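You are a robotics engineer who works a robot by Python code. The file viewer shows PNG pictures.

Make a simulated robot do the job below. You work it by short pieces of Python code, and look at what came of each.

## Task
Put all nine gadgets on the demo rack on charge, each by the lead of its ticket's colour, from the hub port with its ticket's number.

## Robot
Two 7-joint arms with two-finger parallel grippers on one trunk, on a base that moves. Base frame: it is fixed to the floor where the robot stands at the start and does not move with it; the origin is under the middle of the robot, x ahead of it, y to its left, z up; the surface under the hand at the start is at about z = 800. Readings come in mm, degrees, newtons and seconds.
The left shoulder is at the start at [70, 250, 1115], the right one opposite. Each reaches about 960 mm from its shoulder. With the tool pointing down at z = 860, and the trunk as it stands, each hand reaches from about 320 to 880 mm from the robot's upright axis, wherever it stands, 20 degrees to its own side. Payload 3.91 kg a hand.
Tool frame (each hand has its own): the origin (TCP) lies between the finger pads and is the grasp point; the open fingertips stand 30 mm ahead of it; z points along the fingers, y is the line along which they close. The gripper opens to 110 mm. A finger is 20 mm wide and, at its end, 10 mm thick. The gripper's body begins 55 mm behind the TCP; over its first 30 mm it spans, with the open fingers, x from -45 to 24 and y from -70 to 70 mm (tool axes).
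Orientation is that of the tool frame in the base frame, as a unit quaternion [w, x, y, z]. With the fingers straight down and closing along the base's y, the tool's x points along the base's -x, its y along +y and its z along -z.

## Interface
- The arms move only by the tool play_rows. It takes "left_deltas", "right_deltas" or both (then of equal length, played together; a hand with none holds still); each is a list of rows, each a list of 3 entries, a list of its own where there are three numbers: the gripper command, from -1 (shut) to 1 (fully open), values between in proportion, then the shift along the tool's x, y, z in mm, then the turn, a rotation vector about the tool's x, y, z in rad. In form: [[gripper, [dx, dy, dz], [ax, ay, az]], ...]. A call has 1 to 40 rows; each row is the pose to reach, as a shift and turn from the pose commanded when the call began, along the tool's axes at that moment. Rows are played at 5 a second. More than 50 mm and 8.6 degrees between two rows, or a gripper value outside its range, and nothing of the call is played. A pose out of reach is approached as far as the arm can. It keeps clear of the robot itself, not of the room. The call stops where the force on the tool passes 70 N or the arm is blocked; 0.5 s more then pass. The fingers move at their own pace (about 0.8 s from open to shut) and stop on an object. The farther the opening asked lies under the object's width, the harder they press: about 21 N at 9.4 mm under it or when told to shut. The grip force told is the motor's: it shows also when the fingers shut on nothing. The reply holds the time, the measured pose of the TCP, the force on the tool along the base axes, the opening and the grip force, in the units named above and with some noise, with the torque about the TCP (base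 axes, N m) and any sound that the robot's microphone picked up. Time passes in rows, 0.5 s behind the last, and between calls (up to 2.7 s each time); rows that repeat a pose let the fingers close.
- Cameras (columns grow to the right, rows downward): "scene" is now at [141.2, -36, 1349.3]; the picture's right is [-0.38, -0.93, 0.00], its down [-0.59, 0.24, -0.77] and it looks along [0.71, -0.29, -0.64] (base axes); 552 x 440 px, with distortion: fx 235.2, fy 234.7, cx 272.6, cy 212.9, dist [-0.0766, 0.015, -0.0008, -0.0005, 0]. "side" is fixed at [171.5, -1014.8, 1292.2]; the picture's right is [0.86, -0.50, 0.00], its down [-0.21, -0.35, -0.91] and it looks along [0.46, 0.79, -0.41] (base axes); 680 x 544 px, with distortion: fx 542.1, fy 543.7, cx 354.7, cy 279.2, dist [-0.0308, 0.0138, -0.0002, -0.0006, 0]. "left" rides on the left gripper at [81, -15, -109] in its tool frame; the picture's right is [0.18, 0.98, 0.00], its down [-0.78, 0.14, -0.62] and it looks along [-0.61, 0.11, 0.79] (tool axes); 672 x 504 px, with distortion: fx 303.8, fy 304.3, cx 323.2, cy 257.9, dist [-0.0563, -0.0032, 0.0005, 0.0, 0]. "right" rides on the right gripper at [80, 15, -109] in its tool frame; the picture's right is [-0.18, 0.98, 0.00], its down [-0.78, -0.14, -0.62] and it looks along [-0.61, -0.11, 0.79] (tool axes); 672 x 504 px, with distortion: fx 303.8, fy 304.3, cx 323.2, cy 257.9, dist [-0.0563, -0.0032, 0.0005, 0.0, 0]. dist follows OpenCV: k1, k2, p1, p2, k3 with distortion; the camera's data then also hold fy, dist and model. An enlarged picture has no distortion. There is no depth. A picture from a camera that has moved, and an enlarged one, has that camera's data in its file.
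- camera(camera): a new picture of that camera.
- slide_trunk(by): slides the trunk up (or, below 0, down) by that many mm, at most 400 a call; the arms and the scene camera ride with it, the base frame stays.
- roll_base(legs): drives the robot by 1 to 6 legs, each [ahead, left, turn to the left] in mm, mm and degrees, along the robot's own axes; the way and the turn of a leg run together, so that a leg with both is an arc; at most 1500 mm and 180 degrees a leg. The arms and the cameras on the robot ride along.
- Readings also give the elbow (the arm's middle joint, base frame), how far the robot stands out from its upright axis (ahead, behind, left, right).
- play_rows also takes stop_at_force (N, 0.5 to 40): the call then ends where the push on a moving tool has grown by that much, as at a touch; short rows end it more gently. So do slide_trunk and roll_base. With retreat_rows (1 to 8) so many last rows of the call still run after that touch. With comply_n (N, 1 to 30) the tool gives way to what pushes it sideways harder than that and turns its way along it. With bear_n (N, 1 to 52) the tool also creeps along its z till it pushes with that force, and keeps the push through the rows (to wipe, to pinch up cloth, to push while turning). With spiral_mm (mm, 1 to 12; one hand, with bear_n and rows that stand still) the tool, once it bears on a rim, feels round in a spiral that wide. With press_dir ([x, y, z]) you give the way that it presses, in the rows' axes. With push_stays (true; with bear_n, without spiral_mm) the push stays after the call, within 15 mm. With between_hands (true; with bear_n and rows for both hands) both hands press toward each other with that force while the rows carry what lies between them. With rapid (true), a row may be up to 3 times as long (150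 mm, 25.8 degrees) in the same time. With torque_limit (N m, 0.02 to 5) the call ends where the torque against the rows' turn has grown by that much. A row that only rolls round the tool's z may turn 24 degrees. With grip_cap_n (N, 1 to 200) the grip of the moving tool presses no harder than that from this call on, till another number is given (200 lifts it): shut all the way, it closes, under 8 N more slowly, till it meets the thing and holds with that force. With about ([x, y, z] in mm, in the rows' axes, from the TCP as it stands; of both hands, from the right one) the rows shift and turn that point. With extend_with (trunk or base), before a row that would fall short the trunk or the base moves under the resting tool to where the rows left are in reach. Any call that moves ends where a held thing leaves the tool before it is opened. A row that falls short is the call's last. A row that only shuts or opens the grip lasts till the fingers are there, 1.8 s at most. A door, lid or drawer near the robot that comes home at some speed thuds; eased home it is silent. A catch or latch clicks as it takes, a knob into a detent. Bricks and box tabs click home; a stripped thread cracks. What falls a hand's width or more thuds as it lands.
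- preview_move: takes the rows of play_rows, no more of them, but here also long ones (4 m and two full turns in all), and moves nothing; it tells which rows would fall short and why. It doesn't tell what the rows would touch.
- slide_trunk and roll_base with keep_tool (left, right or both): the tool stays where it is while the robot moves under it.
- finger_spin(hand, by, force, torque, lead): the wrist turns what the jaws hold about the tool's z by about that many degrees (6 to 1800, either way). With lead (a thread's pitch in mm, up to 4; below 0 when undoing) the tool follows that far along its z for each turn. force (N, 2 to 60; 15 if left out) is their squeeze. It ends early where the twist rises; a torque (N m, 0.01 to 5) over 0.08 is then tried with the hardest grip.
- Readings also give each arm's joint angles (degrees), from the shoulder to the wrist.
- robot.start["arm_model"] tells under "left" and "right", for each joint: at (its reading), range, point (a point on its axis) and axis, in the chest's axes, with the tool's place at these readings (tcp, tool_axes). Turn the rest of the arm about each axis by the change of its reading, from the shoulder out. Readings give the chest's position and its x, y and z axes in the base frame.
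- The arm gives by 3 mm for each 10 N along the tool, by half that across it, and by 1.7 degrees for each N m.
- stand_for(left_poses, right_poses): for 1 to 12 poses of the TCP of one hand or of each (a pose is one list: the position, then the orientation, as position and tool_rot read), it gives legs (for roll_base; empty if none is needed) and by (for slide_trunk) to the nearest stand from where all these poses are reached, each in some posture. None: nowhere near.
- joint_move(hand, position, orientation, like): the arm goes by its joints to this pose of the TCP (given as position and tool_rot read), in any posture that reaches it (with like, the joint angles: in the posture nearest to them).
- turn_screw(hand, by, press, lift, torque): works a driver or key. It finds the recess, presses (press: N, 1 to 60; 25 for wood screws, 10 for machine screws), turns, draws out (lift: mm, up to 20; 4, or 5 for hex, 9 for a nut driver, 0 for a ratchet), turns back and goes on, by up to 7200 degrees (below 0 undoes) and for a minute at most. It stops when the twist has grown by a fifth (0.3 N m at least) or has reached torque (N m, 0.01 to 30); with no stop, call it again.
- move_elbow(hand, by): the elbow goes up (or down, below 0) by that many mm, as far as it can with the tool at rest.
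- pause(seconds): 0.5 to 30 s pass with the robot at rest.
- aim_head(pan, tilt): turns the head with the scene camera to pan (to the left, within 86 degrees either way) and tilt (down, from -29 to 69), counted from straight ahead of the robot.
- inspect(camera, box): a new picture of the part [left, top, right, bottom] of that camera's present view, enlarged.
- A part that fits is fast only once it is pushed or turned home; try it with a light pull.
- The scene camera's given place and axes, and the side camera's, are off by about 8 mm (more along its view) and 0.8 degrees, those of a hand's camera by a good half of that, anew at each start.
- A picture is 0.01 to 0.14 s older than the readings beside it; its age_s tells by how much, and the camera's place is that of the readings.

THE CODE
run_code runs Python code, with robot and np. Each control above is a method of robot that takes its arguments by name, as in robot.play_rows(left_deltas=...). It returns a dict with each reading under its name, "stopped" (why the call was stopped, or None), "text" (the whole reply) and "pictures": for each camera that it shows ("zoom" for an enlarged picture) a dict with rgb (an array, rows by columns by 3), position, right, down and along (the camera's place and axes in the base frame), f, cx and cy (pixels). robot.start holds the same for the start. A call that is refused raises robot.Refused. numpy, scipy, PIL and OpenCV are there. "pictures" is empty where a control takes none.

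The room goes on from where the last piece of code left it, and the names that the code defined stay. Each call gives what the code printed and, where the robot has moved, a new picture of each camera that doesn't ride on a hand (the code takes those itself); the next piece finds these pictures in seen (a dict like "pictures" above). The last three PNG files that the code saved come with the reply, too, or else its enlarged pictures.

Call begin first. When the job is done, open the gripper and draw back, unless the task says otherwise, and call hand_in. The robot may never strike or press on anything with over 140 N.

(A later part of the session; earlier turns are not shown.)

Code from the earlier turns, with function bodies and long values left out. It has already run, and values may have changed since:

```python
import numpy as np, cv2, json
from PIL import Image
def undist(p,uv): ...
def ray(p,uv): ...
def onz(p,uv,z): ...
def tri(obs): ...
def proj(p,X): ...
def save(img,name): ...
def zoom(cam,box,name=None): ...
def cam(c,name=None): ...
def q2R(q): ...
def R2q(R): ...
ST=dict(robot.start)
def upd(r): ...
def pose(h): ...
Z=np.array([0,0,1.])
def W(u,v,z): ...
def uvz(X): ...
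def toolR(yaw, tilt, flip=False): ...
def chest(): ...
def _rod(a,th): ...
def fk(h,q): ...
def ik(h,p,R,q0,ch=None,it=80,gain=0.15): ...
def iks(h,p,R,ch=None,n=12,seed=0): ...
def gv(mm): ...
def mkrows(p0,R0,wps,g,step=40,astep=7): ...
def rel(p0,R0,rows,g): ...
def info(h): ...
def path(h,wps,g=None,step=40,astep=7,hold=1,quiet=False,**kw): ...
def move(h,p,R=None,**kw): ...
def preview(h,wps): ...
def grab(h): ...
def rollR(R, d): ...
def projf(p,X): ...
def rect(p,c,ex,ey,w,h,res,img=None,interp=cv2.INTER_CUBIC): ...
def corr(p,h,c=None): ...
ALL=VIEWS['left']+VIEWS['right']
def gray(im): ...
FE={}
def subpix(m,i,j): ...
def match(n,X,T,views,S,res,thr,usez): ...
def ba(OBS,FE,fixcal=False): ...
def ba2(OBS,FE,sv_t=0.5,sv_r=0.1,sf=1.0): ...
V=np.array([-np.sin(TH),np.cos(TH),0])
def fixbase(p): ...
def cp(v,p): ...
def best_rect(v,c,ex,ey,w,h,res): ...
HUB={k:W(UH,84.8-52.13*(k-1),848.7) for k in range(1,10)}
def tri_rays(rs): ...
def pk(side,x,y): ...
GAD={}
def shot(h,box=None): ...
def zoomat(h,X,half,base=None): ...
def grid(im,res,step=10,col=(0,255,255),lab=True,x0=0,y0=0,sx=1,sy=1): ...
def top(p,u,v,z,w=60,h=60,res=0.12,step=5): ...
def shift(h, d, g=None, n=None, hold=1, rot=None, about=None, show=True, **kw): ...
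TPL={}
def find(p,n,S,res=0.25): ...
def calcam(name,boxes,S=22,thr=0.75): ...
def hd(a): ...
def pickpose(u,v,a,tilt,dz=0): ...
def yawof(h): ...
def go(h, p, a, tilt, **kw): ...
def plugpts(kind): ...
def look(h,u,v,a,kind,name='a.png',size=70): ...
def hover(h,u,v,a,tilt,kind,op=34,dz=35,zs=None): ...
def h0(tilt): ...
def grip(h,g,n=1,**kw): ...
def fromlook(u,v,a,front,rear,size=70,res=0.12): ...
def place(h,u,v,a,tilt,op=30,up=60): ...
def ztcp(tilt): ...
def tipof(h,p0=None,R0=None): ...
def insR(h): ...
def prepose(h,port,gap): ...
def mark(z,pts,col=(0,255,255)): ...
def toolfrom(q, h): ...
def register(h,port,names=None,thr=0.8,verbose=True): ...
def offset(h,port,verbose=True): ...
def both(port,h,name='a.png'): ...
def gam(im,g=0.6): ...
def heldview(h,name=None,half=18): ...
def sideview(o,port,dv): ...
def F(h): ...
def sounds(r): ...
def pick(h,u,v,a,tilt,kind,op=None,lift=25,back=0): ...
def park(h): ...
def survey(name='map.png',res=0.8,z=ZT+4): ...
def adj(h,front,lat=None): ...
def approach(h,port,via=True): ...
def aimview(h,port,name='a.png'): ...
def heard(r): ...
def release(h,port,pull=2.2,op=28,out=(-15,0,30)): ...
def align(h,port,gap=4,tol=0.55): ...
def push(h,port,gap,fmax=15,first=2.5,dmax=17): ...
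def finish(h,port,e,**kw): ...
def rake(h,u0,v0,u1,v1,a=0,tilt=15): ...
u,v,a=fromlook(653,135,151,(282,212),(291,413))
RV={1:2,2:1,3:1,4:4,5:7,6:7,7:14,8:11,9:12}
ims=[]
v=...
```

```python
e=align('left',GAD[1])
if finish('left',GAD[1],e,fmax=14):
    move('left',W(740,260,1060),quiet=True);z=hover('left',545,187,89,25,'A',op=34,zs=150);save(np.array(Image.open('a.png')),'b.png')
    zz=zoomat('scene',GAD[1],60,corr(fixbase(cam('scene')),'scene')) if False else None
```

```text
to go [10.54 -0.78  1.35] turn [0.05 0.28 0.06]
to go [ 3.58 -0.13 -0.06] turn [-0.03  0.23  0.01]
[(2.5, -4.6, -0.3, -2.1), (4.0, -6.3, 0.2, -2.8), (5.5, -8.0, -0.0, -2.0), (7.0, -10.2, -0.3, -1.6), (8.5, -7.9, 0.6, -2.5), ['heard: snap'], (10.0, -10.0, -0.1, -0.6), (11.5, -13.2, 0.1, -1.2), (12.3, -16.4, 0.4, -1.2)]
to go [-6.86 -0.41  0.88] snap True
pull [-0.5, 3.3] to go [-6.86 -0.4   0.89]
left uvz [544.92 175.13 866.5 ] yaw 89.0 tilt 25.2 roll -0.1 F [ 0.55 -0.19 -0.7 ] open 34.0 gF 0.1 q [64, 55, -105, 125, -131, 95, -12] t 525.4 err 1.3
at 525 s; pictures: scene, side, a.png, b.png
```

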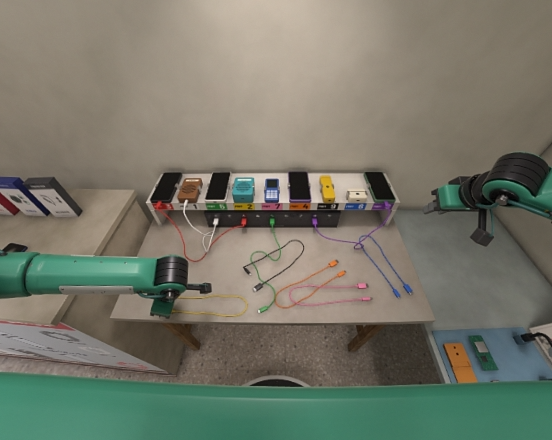

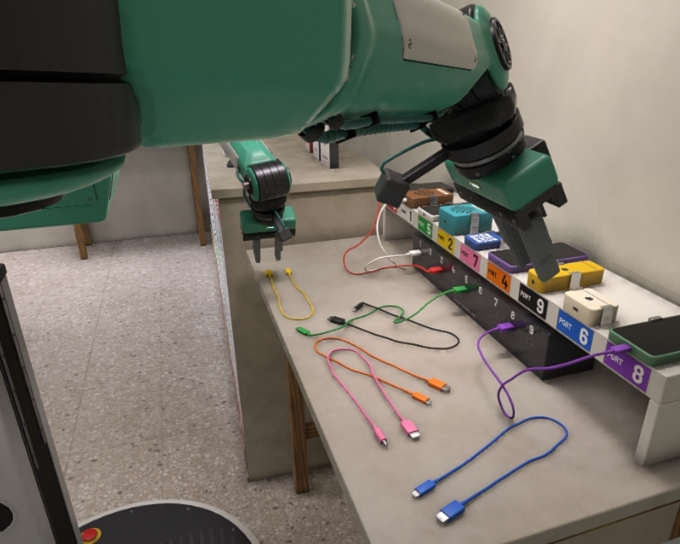

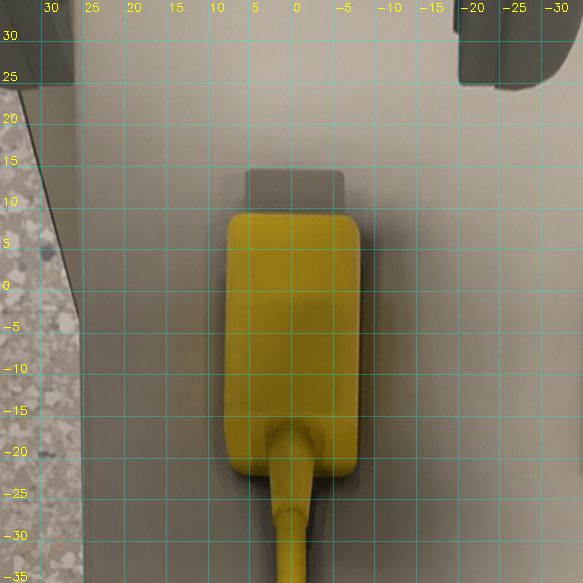

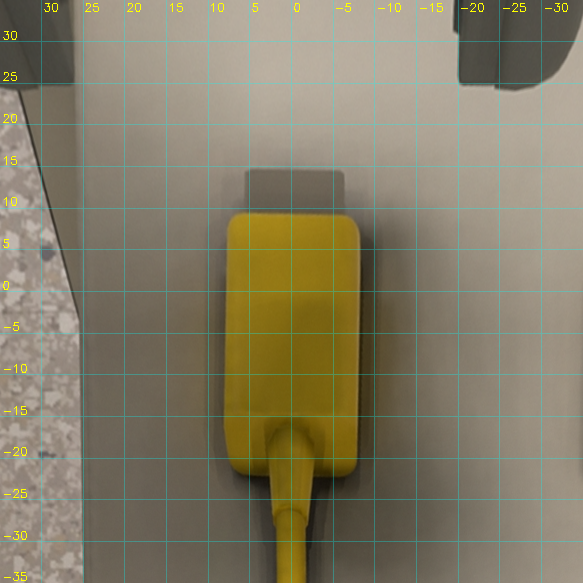

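```python
u,v,a=fromlook(545,187,89,(294,214),(290,414))
if pick('left',u,v,a,25,'A',op=30,back=1):
    go('left',W(580,130,950),60,25,step=20,quiet=True)
    go('left',W(720,25,970),0,25,step=20)
    go('left',W(785,28,935),0,25,step=20,quiet=True)
    approach('left',HUB[2]);aimview('left',HUB[2])
```

```text
plug [545.07 184.24] 87.9 len 24.0
touch dz 1.4
left uvz [544.52 169.73 831.9 ] yaw 87.7 tilt 25.0 roll -0.0 F [0.08 0.12 1.8 ] open 15.2 gF 21.3 q [61, 53, -107, 121, -134, 92, -13] t 530.8
left uvz [720.36  24.62 969.4 ] yaw 0.0 tilt 25.2 roll 0.2 F [-0.13  1.1  -0.9 ] open 15.2 gF 20.9 q [84, 43, -106, 118, -130, 71, -94] t 536.6 err 0.8
left uvz [830.22  31.89 876.2 ] yaw 0.0 tilt 25.0 roll 0.2 F [ 0.98 -0.3  -0.8 ] open 15.2 gF 21.2 q [78, 34, -108, 91, -129, 56, -105] t 540.2 err 1.2
reg ['h1', 'h2', 'h3', 'h4', 'p4'] [-0.15 -0.02 -0.46 -0.06  0.18  0.02] 0.13
at 540 s; pictures: scene, side, a.png
```

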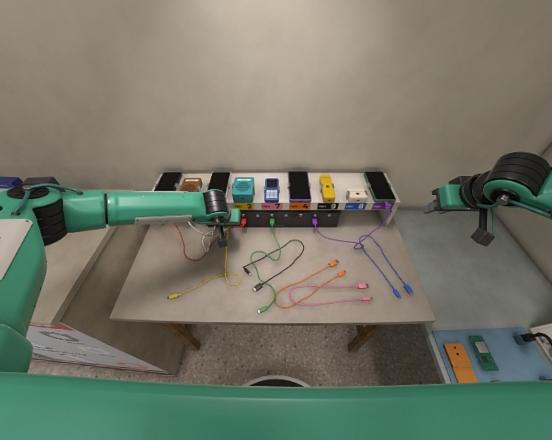

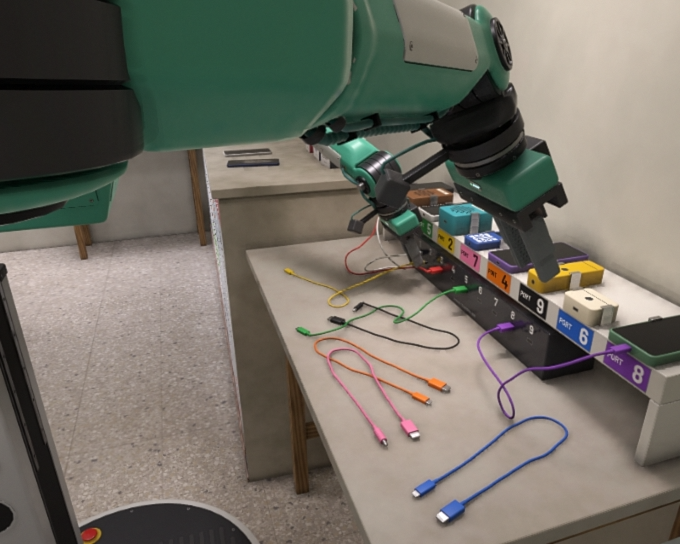

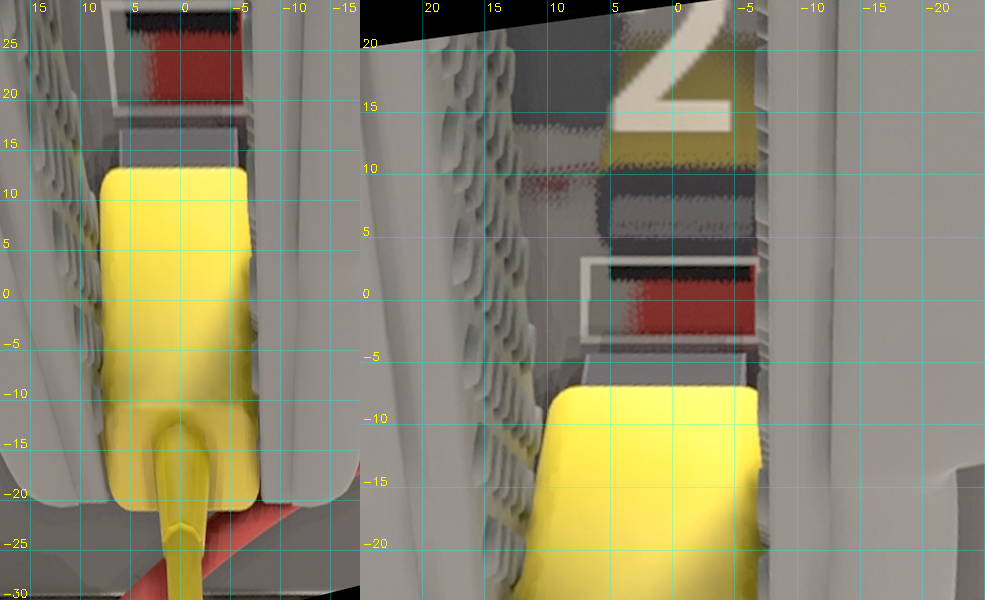

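```python
adj('left',13.3,0.4)
e=align('left',HUB[2])
if finish('left',HUB[2],e,fmax=16): park('left');survey()
```

```text
to go [8.47 0.07 0.89] turn [-0.36 -0.09 -0.14]
to go [4.66 0.1  0.57] turn [-0.32 -0.03 -0.09]
to go [ 4.74 -0.37 -0.75] turn [-0.34 -0.08 -0.09]
to go [3.65 0.62 0.33] turn [-0.36 -0.01 -0.09]
to go [ 3.74 -0.15  0.08] turn [-0.38 -0.03 -0.17]
[(2.5, -3.1, 0.8, 0.5), (4.0, -5.3, -0.2, 0.5), (5.5, -7.3, -0.2, 0.2), (7.0, -9.2, -1.5, 0.2), (8.5, -11.1, -0.2, 1.2), (10.0, -9.6, -1.0, 0.8), (11.5, -9.2, -1.0, 0.5), ['heard: snap'], (13.0, -13.1, -1.7, 1.2), (13.8, -15.0, -0.2, 1.2), (14.6, -17.6, -0.2, 2.7)]
to go [-7.96 -0.35 -0.09] snap True
pull [1.5, 3.1] to go [-7.93 -0.37 -0.22]
at 562 s; pictures: scene, side, a.png, map.png
```

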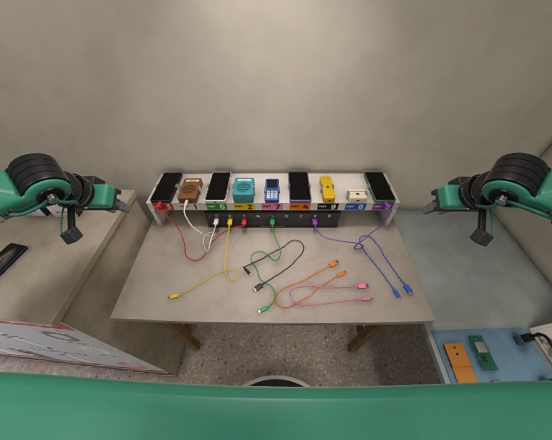

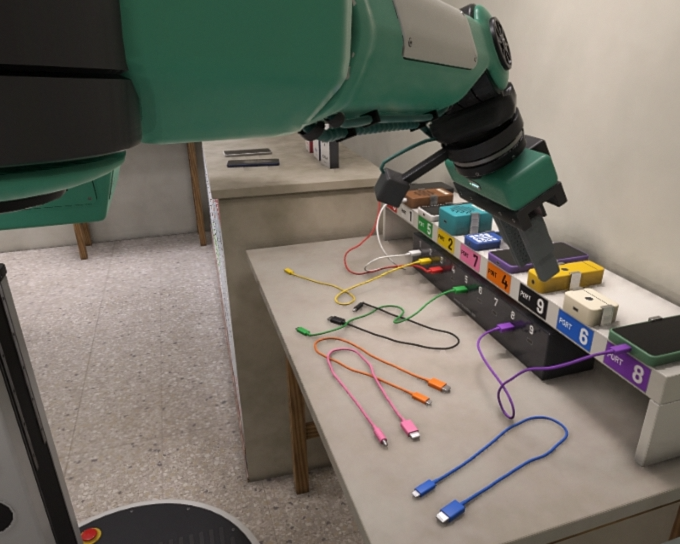

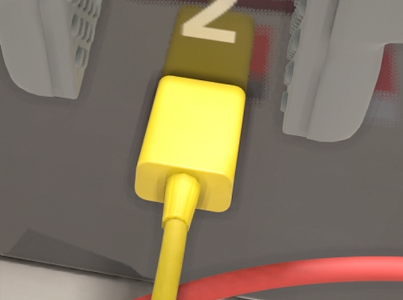

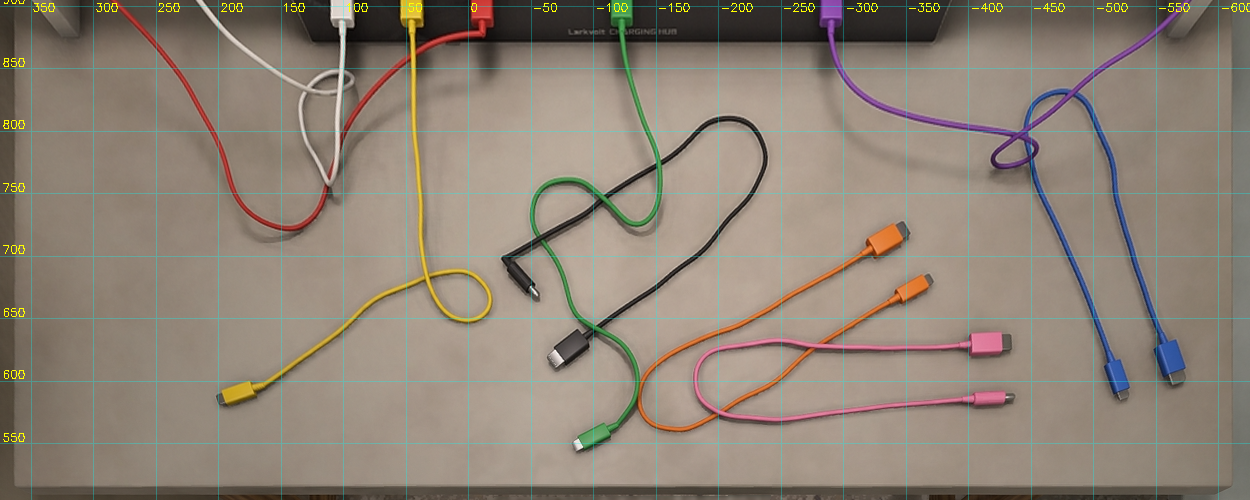

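```python
p,R=pickpose(556,-101,118,15,0);q,e_,m,el=ik('left',p,R,[60,20,-100,110,-120,95,20]);print(q.round(),e_,m,uvz(el))
z=hover('left',556,-101,118,15,'C',op=28,zs=140)
```

```text
[  70.   15. -111.  102. -108.   83.   32.] 4.2303217634791596e-13 31.741940315662973 [ 599.29  194.73 1145.33]
left uvz [ 560.23 -106.04  867.2 ] yaw 118.0 tilt 15.0 roll -0.2 F [ 0.43 -0.11  0.7 ] open 28.0 gF 0.1 q [71, 17, -106, 107, -107, 88, 33] t 568.4 err 2.5
at 568 s; pictures: scene, side, a.png
```

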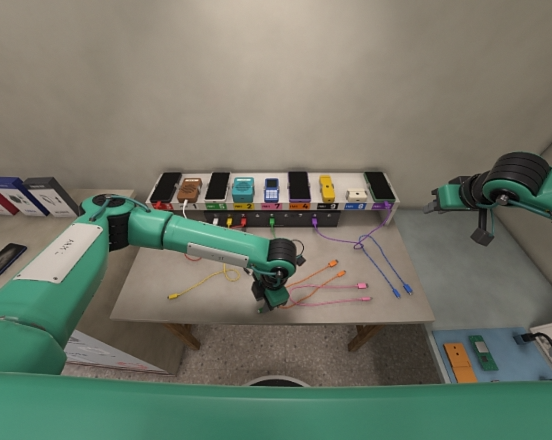

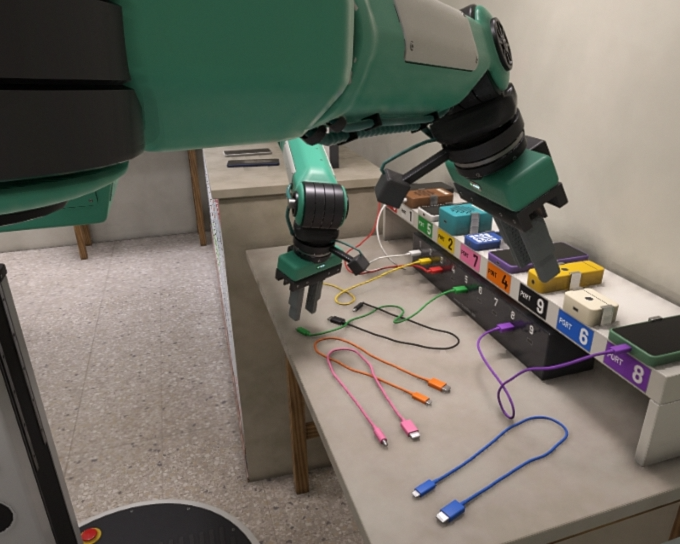

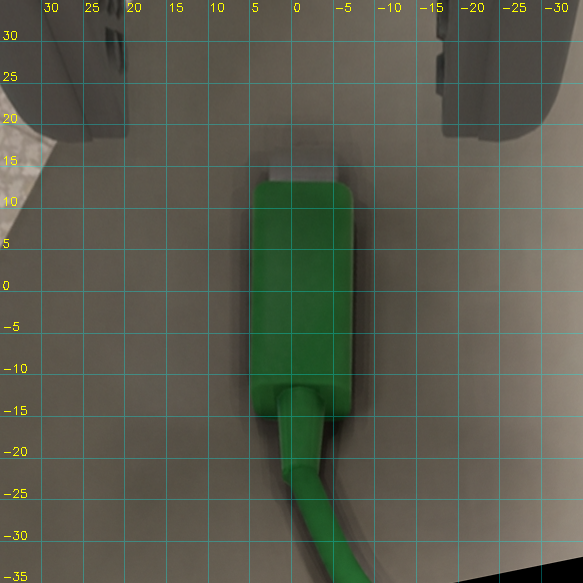

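```python
u,v,a=fromlook(556,-101,118,(303,182),(301,384))
if pick('left',u,v,a,15,'C',op=26,back=1.5):
    go('left',W(600,-90,1000),100,15,step=20,quiet=True)
    go('left',W(730,50,1060),0,15,step=20)
    approach('left',GAD[3]);aimview('left',GAD[3])
```

```text
plug [556.71 -99.53] 117.4 len 24.2
touch dz 1.2
left uvz [ 561.47 -110.48  831.7 ] yaw 117.5 tilt 15.5 roll -0.1 F [-0.5  -1.02  2.4 ] open 11.0 gF 20.9 q [68, 16, -108, 103, -109, 86, 31] t 574.4
left uvz [ 730.69   49.38 1060.4 ] yaw -0.2 tilt 15.0 roll -0.0 F [0.08 0.12 0.1 ] open 11.0 gF 21.0 q [95, 46, -102, 115, -105, 76, -108] t 581.3 err 1.0
left uvz [833.55  73.88 969.2 ] yaw -0.1 tilt 14.9 roll -0.1 F [-0.21 -0.45 -0.1 ] open 11.0 gF 21.0 q [86, 40, -103, 92, -108, 66, -121] t 584.4 err 2.1
reg ['h1', 'h2', 'l3', 'l4', 'l5', 'r1', 'r2', 'r3', 'r4', 't1', 't2', 't4', 'w4'] [ 0.69  0.97 -0.37 -0.08 -0.03  0.05] 0.19
at 584 s; pictures: scene, side, a.png
```

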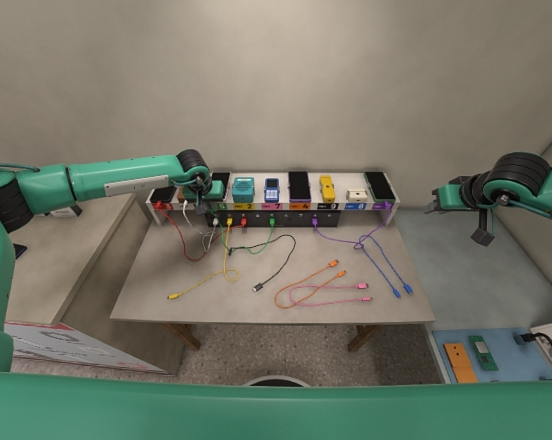

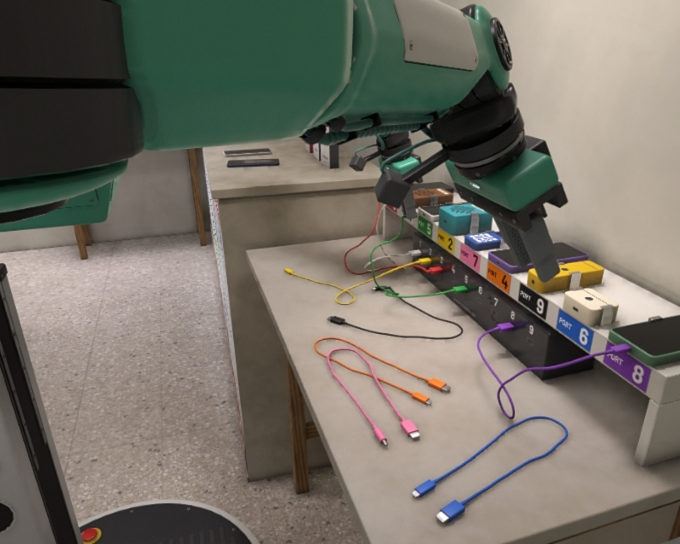

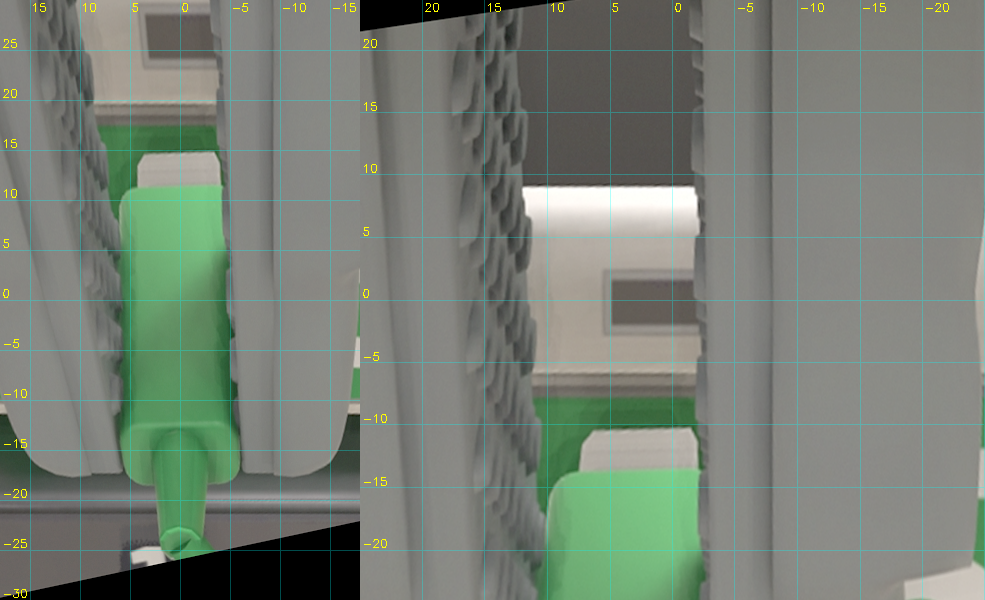

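```python
adj('left',11.4,0.3)
e=align('left',GAD[3])
if finish('left',GAD[3],e,fmax=14):
    move('left',W(740,60,1020),toolR(0,15),quiet=True);z=zoomat('left',W(770,0,820),90);save(gam(z['rgb'][::-1,::-1],0.8),'b.png')
    park('left');survey()
```

```text
to go [12.17 -1.62  1.14] turn [-0.   -0.05 -0.02]
to go [ 2.53  0.31 -0.84] turn [ 0.04 -0.02 -0.  ]
to go [ 3.98 -0.05 -0.91] turn [ 0.03 -0.03 -0.01]
to go [3.72 0.61 0.15] turn [ 0.02 -0.07 -0.02]
to go [4.74 0.28 0.06] turn [ 0.03 -0.11 -0.01]
[(2.5, -4.3, 0.2, 0.0), (4.0, -6.7, 1.9, 0.1), (5.5, -8.8, -0.0, 2.0), (7.0, -6.6, 0.3, -0.6), ['heard: snap'], (8.5, -7.8, 2.9, 1.4), (10.0, -11.6, 1.9, 2.0), (11.5, -15.1, 1.9, 2.7)]
to go [-6.32 -0.    0.5 ] snap True
pull [-2.0, 3.5] to go [-6.31 -0.04  0.35]
at 603 s; pictures: scene, side, a.png, b.png, map.png
```

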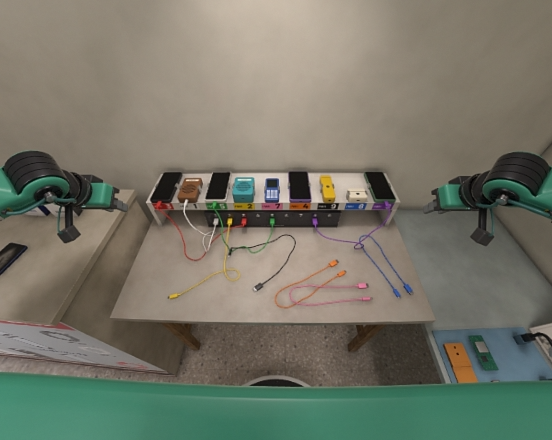

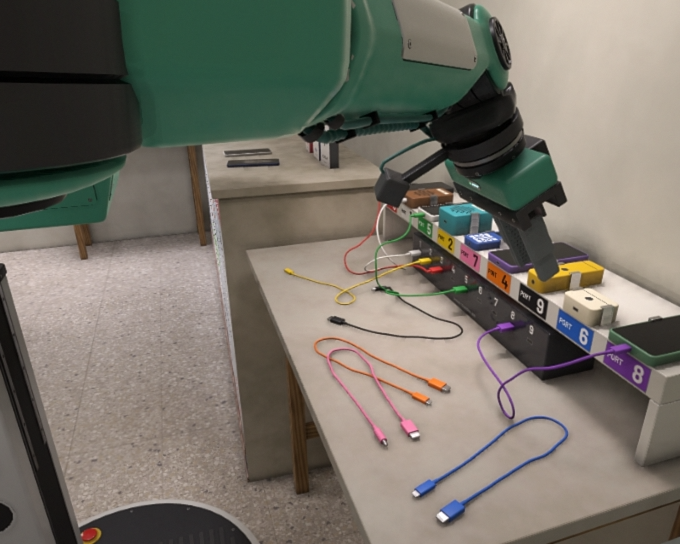

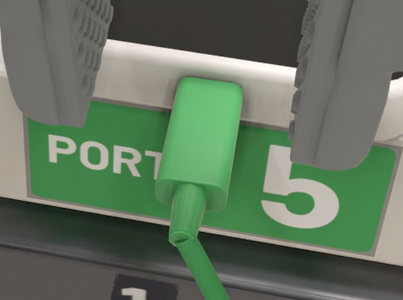

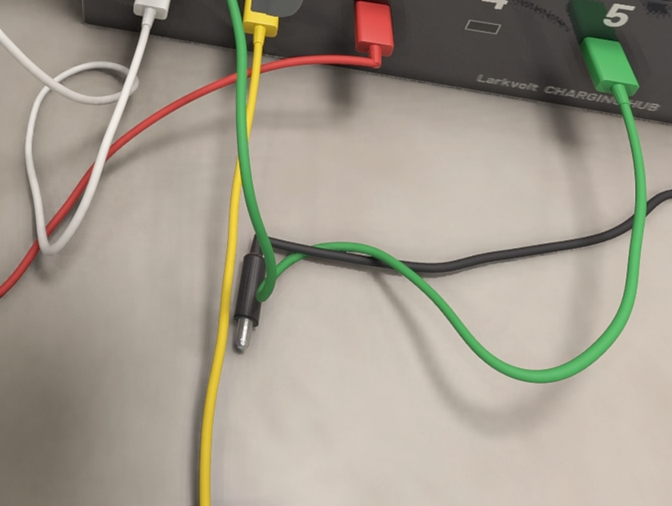

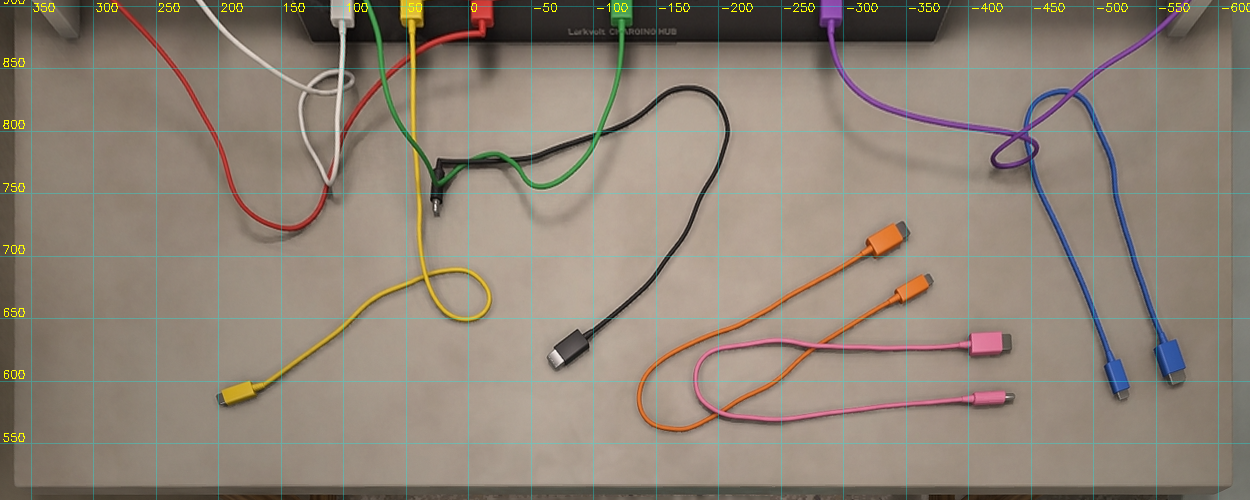

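```python
p,R=pickpose(627,-80,-234,25,0);q,e_,m,el=ik('right',p,R,[47,10,-75,90,-117,90,125]);print(q.round(),e_,m,uvz(el))
z=hover('right',627,-80,-234,25,'A',op=34,zs=140)
```

```text
[  55.   18.  -86.   89. -102.   68.  120.] 1.096247442877597e-12 41.206980367983064 [ 549.43 -495.71 1064.16]
right uvz [635.18 -87.82 865.6 ] yaw 126.1 tilt 24.9 roll -0.0 F [ 1.47  0.31 -1.6 ] open 34.1 gF 0.0 q [79, 16, -114, 93, -80, 48, 123] t 614.8 err 2.3
at 615 s; pictures: scene, side, a.png
```

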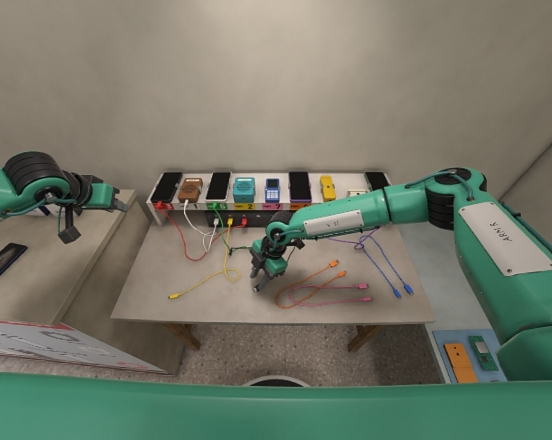

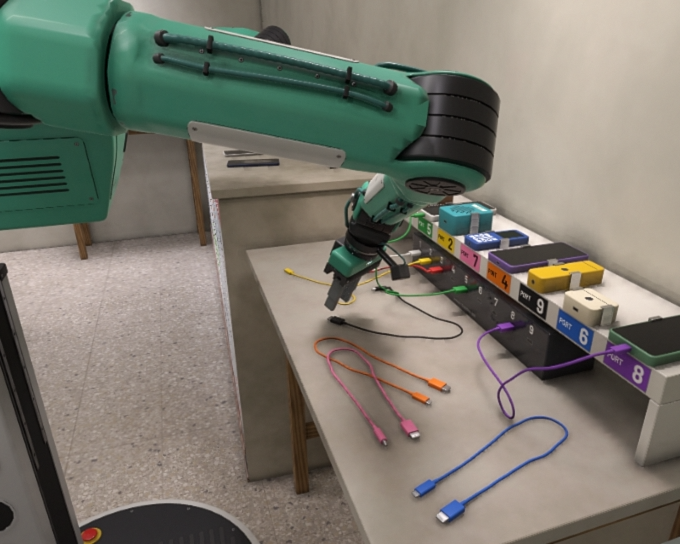

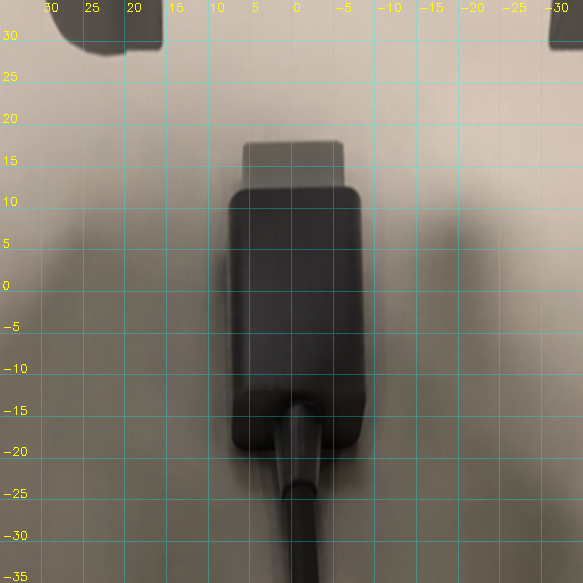

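```python
u,v,a=fromlook(627,-80,-234,(294,187),(299,389))
if pick('right',u,v,a,25,'A',op=32,back=1):
    heldview('right','a.png')
    go('right',W(620,-150,960),-200,25,step=20,quiet=True)
    go('right',W(600,-400,980),-110,25,step=15)
    go('right',W(580,-480,980),-100,25,step=10)
    survey()
```

```text
plug [627.32 -79.32] -232.6 len 24.2
touch dz 1.6
right uvz [634.29 -90.87 831.1 ] yaw 127.4 tilt 24.7 roll 0.0 F [1.64 0.45 0.  ] open 14.9 gF 21.0 q [76, 15, -115, 90, -81, 47, 120] t 621.1
right uvz [ 600.71 -399.49  979.8 ] yaw -110.1 tilt 24.9 roll -0.2 F [-0.1  -0.02 -0.8 ] open 15.0 gF 21.1 q [96, 43, -119, 120, -96, 91, 7] t 628.8 err 0.9
right uvz [ 579.72 -479.94  980.1 ] yaw -99.9 tilt 25.1 roll -0.1 F [ 0.16 -0.78  0.4 ] open 15.0 gF 21.6 q [100, 56, -127, 127, -106, 89, -7] t 631.2 err 0.3
at 631 s; pictures: scene, side, a.png, map.png
```

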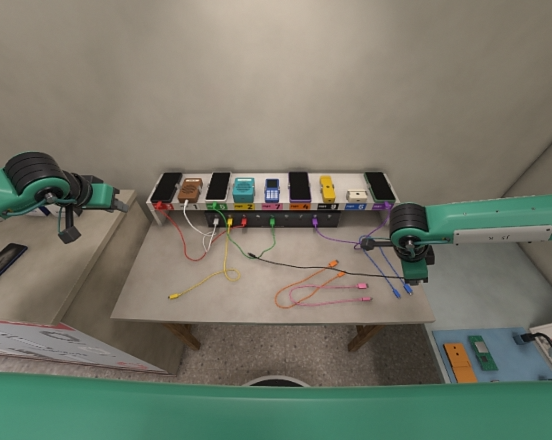

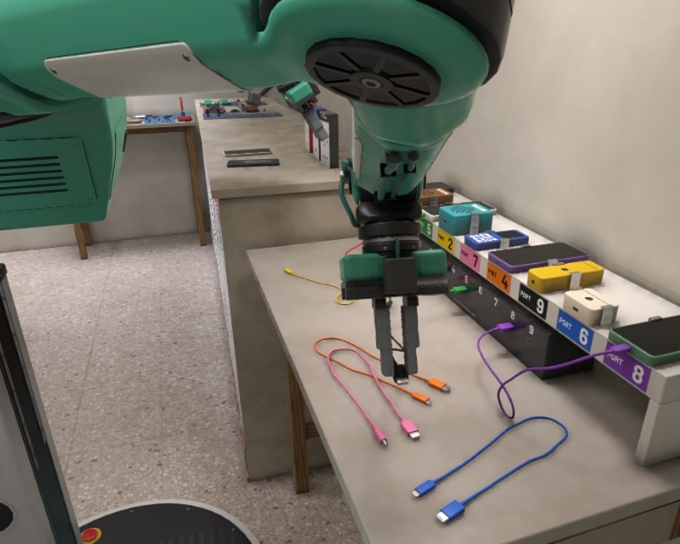

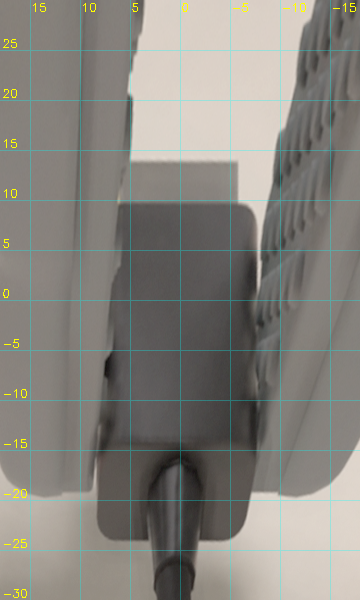

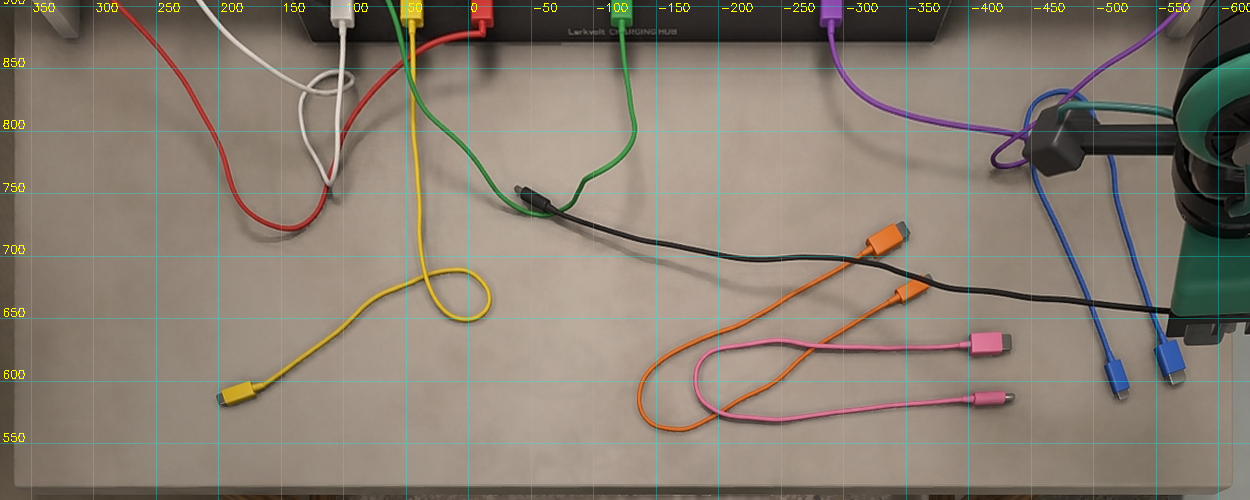

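```python
adj('right',9.8,0.0)
go('right',W(570,-510,1070),-100,25,step=10,quiet=True)
go('right',W(560,-560,1070),-100,25,step=10)
go('right',W(720,-400,1040),-40,25,step=20,quiet=True)
go('right',W(790,-335,950),0,25,step=20)
approach('right',HUB[9]);aimview('right',HUB[9])
```

```text
right uvz [ 560.54 -558.77 1068.7 ] yaw -100.1 tilt 24.8 roll 0.2 F [-0.02  0.1  -0.4 ] open 14.9 gF 20.9 q [112, 74, -123, 132, -103, 100, -23] t 635.6 err 1.9
right uvz [ 789.89 -336.5   948.2 ] yaw 0.1 tilt 24.9 roll -0.1 F [-1.02 -0.01  0.  ] open 15.0 gF 20.6 q [96, 37, -124, 105, -122, 53, -97] t 640.6 err 2.3
right uvz [ 831.07 -331.62  877.1 ] yaw 0.1 tilt 25.1 roll -0.2 F [-0.24  0.15  0.5 ] open 15.0 gF 20.8 q [88, 31, -125, 91, -124, 46, -98] t 643.2 err 0.9
reg ['h7', 'h8', 'p7'] [-0.56 -1.12  0.11  0.11 -0.16 -0.28] 0.08
at 643 s; pictures: scene, side, a.png
```

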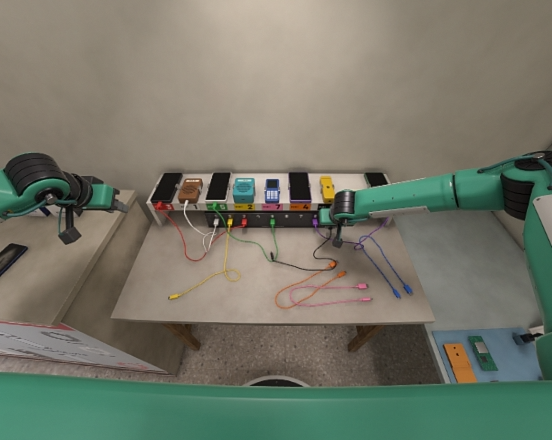

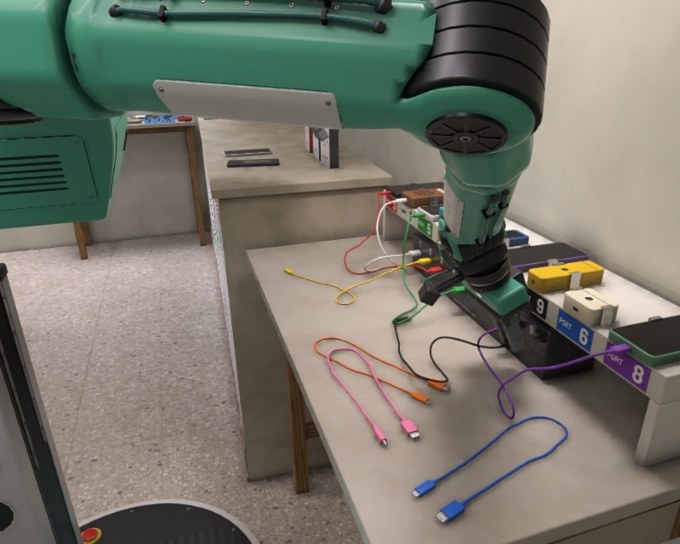

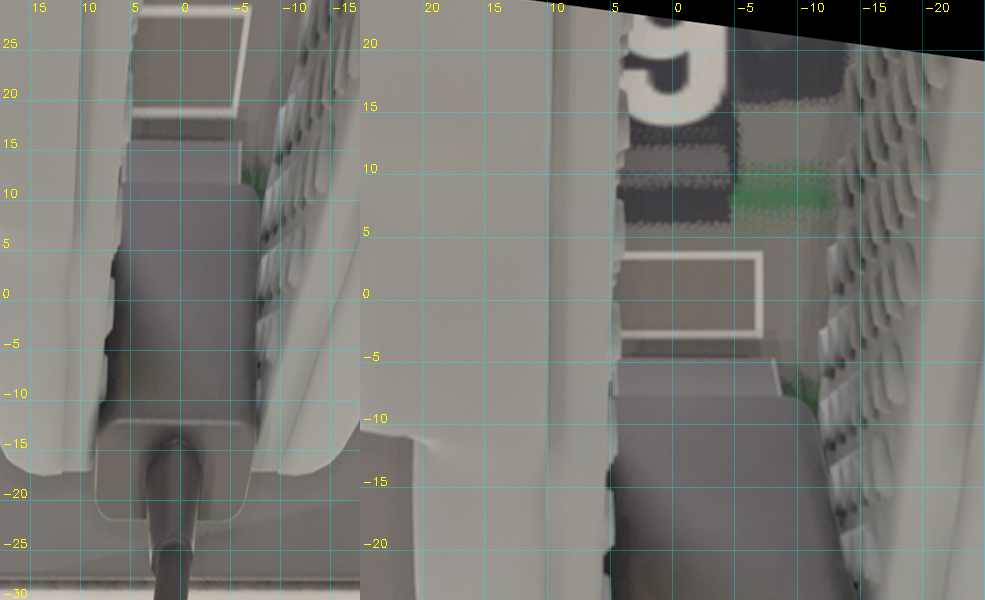

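```python
adj('right',11.8,-0.4)
P9=HUB[9]+Z*0.35
e=align('right',P9)
if finish('right',P9,e,fmax=16): park('right');survey()
```

```text
to go [11.34  0.24 -0.34] turn [0.34 0.16 0.03]
to go [4.16 1.08 0.17] turn [0.34 0.09 0.04]
to go [ 4.23  0.39 -0.17] turn [0.35 0.09 0.07]
[(2.5, -3.4, -0.7, 0.0), (4.0, -5.1, -0.5, -0.5), (5.5, -7.4, 0.3, 0.6), (7.0, -9.8, -1.4, 0.6), (8.5, -10.6, -1.5, 2.0), (10.0, -8.8, -1.8, 1.4), (11.5, -9.7, -0.5, 1.4), ['heard: snap'], (13.0, -12.7, -2.2, 1.4), (13.8, -11.7, -0.8, 2.3), (15.3, -15.5, -2.0, 3.0), (16.1, -18.6, -1.5, 3.2)]
to go [-8.69 -0.1   0.42] snap True
pull [-3.4, -0.5, 2.1, 4.9] to go [-8.84 -0.14  0.31]
at 666 s; pictures: scene, side, a.png, map.png
```

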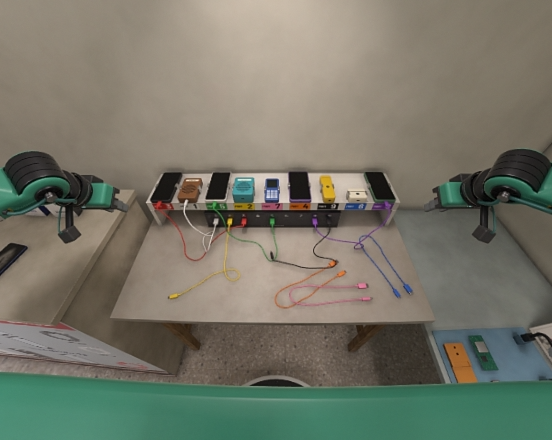

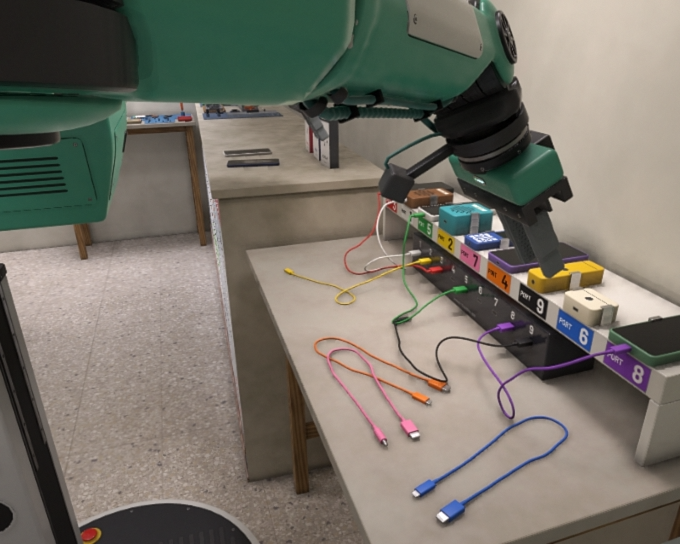

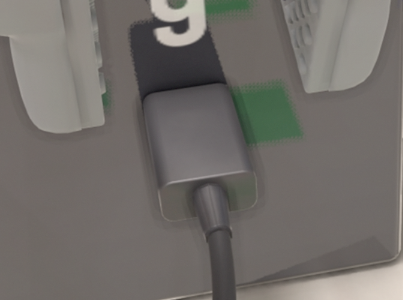

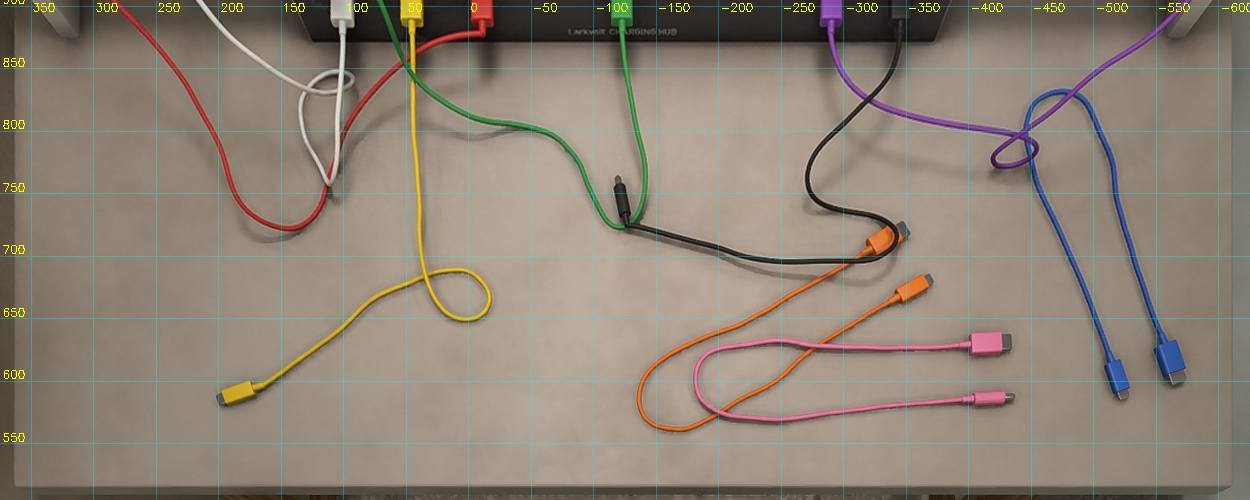

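```python
go('right',W(690,-160,930),0,15,g=gv(40))
z=zoomat('right',W(735,-130,805),50);z2=zoom('side',[360,270,480,366])
save(np.hstack([gam(z['rgb'][::-1,::-1][:500],0.8),z2['rgb'][:500]]),'a.png')
```

```text
right uvz [ 687.73 -154.94  930.5 ] yaw 0.1 tilt 15.1 roll 0.1 F [-0.12  0.59  0.2 ] open 39.9 gF 0.0 q [90, 17, -117, 107, -115, 66, -82] t 668.9 err 5.6
at 669 s; pictures: scene, side, a.png
```

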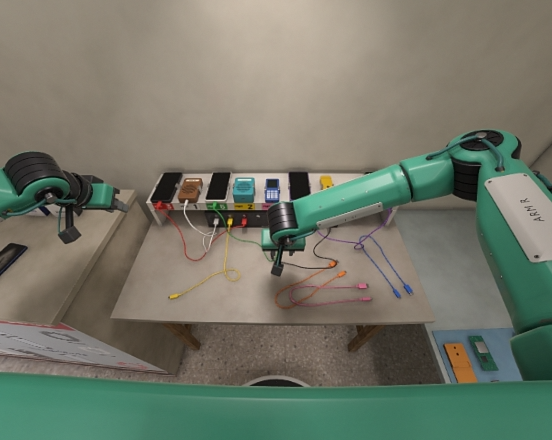

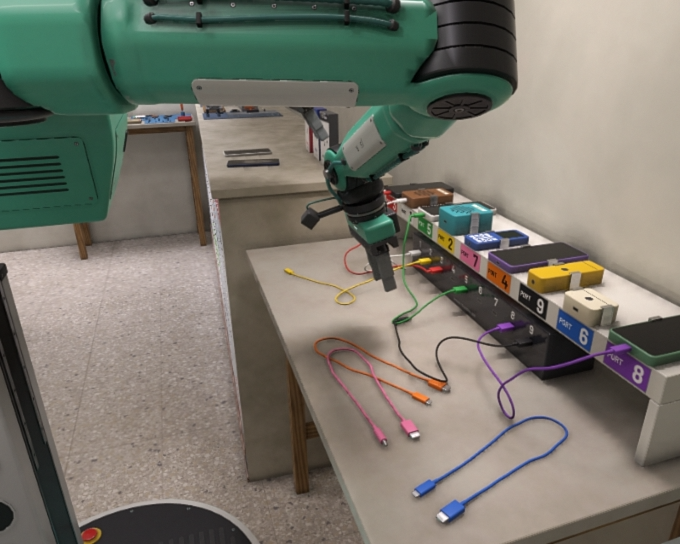

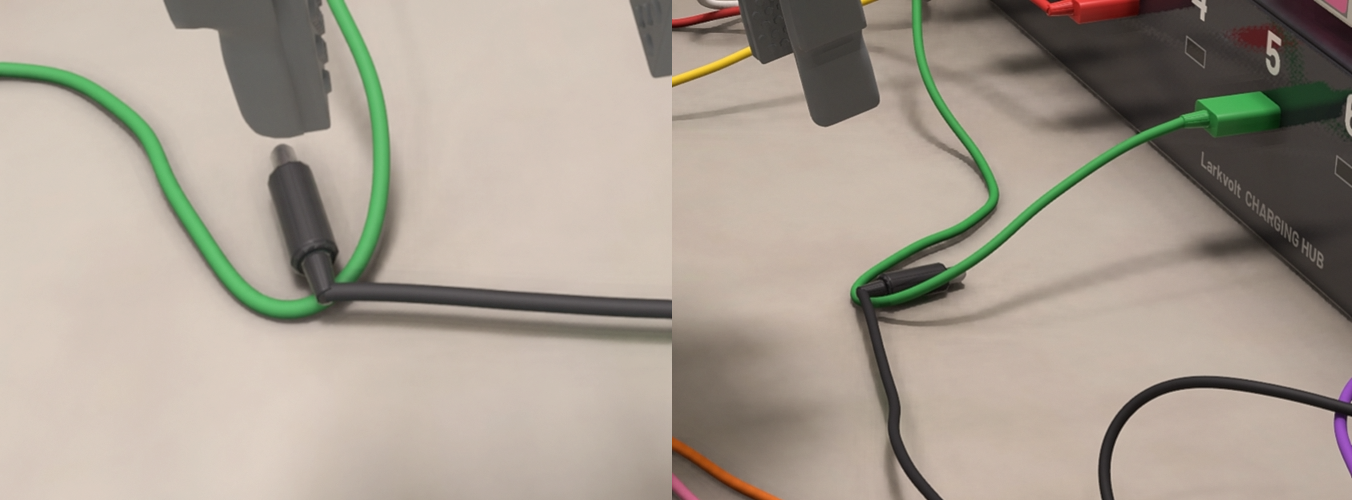

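```python
def cablepick(h,u,v,a,tilt=8,op=24):
    f,l=hd(a);p=W(u,v,ztcp(tilt))-f*(30*np.sin(np.radians(tilt))-3)
    go(h,p+Z*70,a,tilt,g=gv(op),quiet=True);move(h,p+Z*10,quiet=True,step=15)
    r=shift(h,(0,0,-14),n=12,hold=0,stop_at_force=4.5,show=False);print('dz',pose(h)[0][2]-ztcp(tilt),r['stopped'])
    grip(h,-1,n=5,grip_cap_n=10);print(info(h))
cablepick('right',711,-178,-107)
shift('right',(0,10,75),n=8)
p0=uvz(pose('right')[0]);shift('right',(-45,50,0),n=6)
z2=zoom('side',[330,250,480,370]);save(cv2.resize(z2['rgb'],None,fx=.7,fy=.7),'a.png')
```

```text
dz 1.3885504372572086 stopped in row 10 (right hand): the force on the tool changed by as much as was asked; the commanded pose now lies on the row's line, as far along as the tool got
right uvz [ 712.38 -178.37  832.  ] yaw -106.9 tilt 8.3 roll -0.1 F [ 0.04 -0.2   0.7 ] open 2.9 gF 11.8 q [73, 15, -107, 84, -105, 76, 1] t 679.9
right uvz [ 711.12 -169.95  905.5 ] yaw -107.0 tilt 8.5 roll -0.1 F [-0.3  -0.98  0.5 ] open 2.9 gF 11.6 q [79, 16, -104, 90, -101, 82, 4] t 681.9 | None
right uvz [ 665.57 -118.11  907.5 ] yaw -107.0 tilt 8.4 roll -0.2 F [-0.14  0.69 -0.2 ] open 2.9 gF 11.4 q [78, 11, -104, 93, -102, 83, 12] t 683.6 | None
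at 684 s; pictures: scene, side, a.png
```

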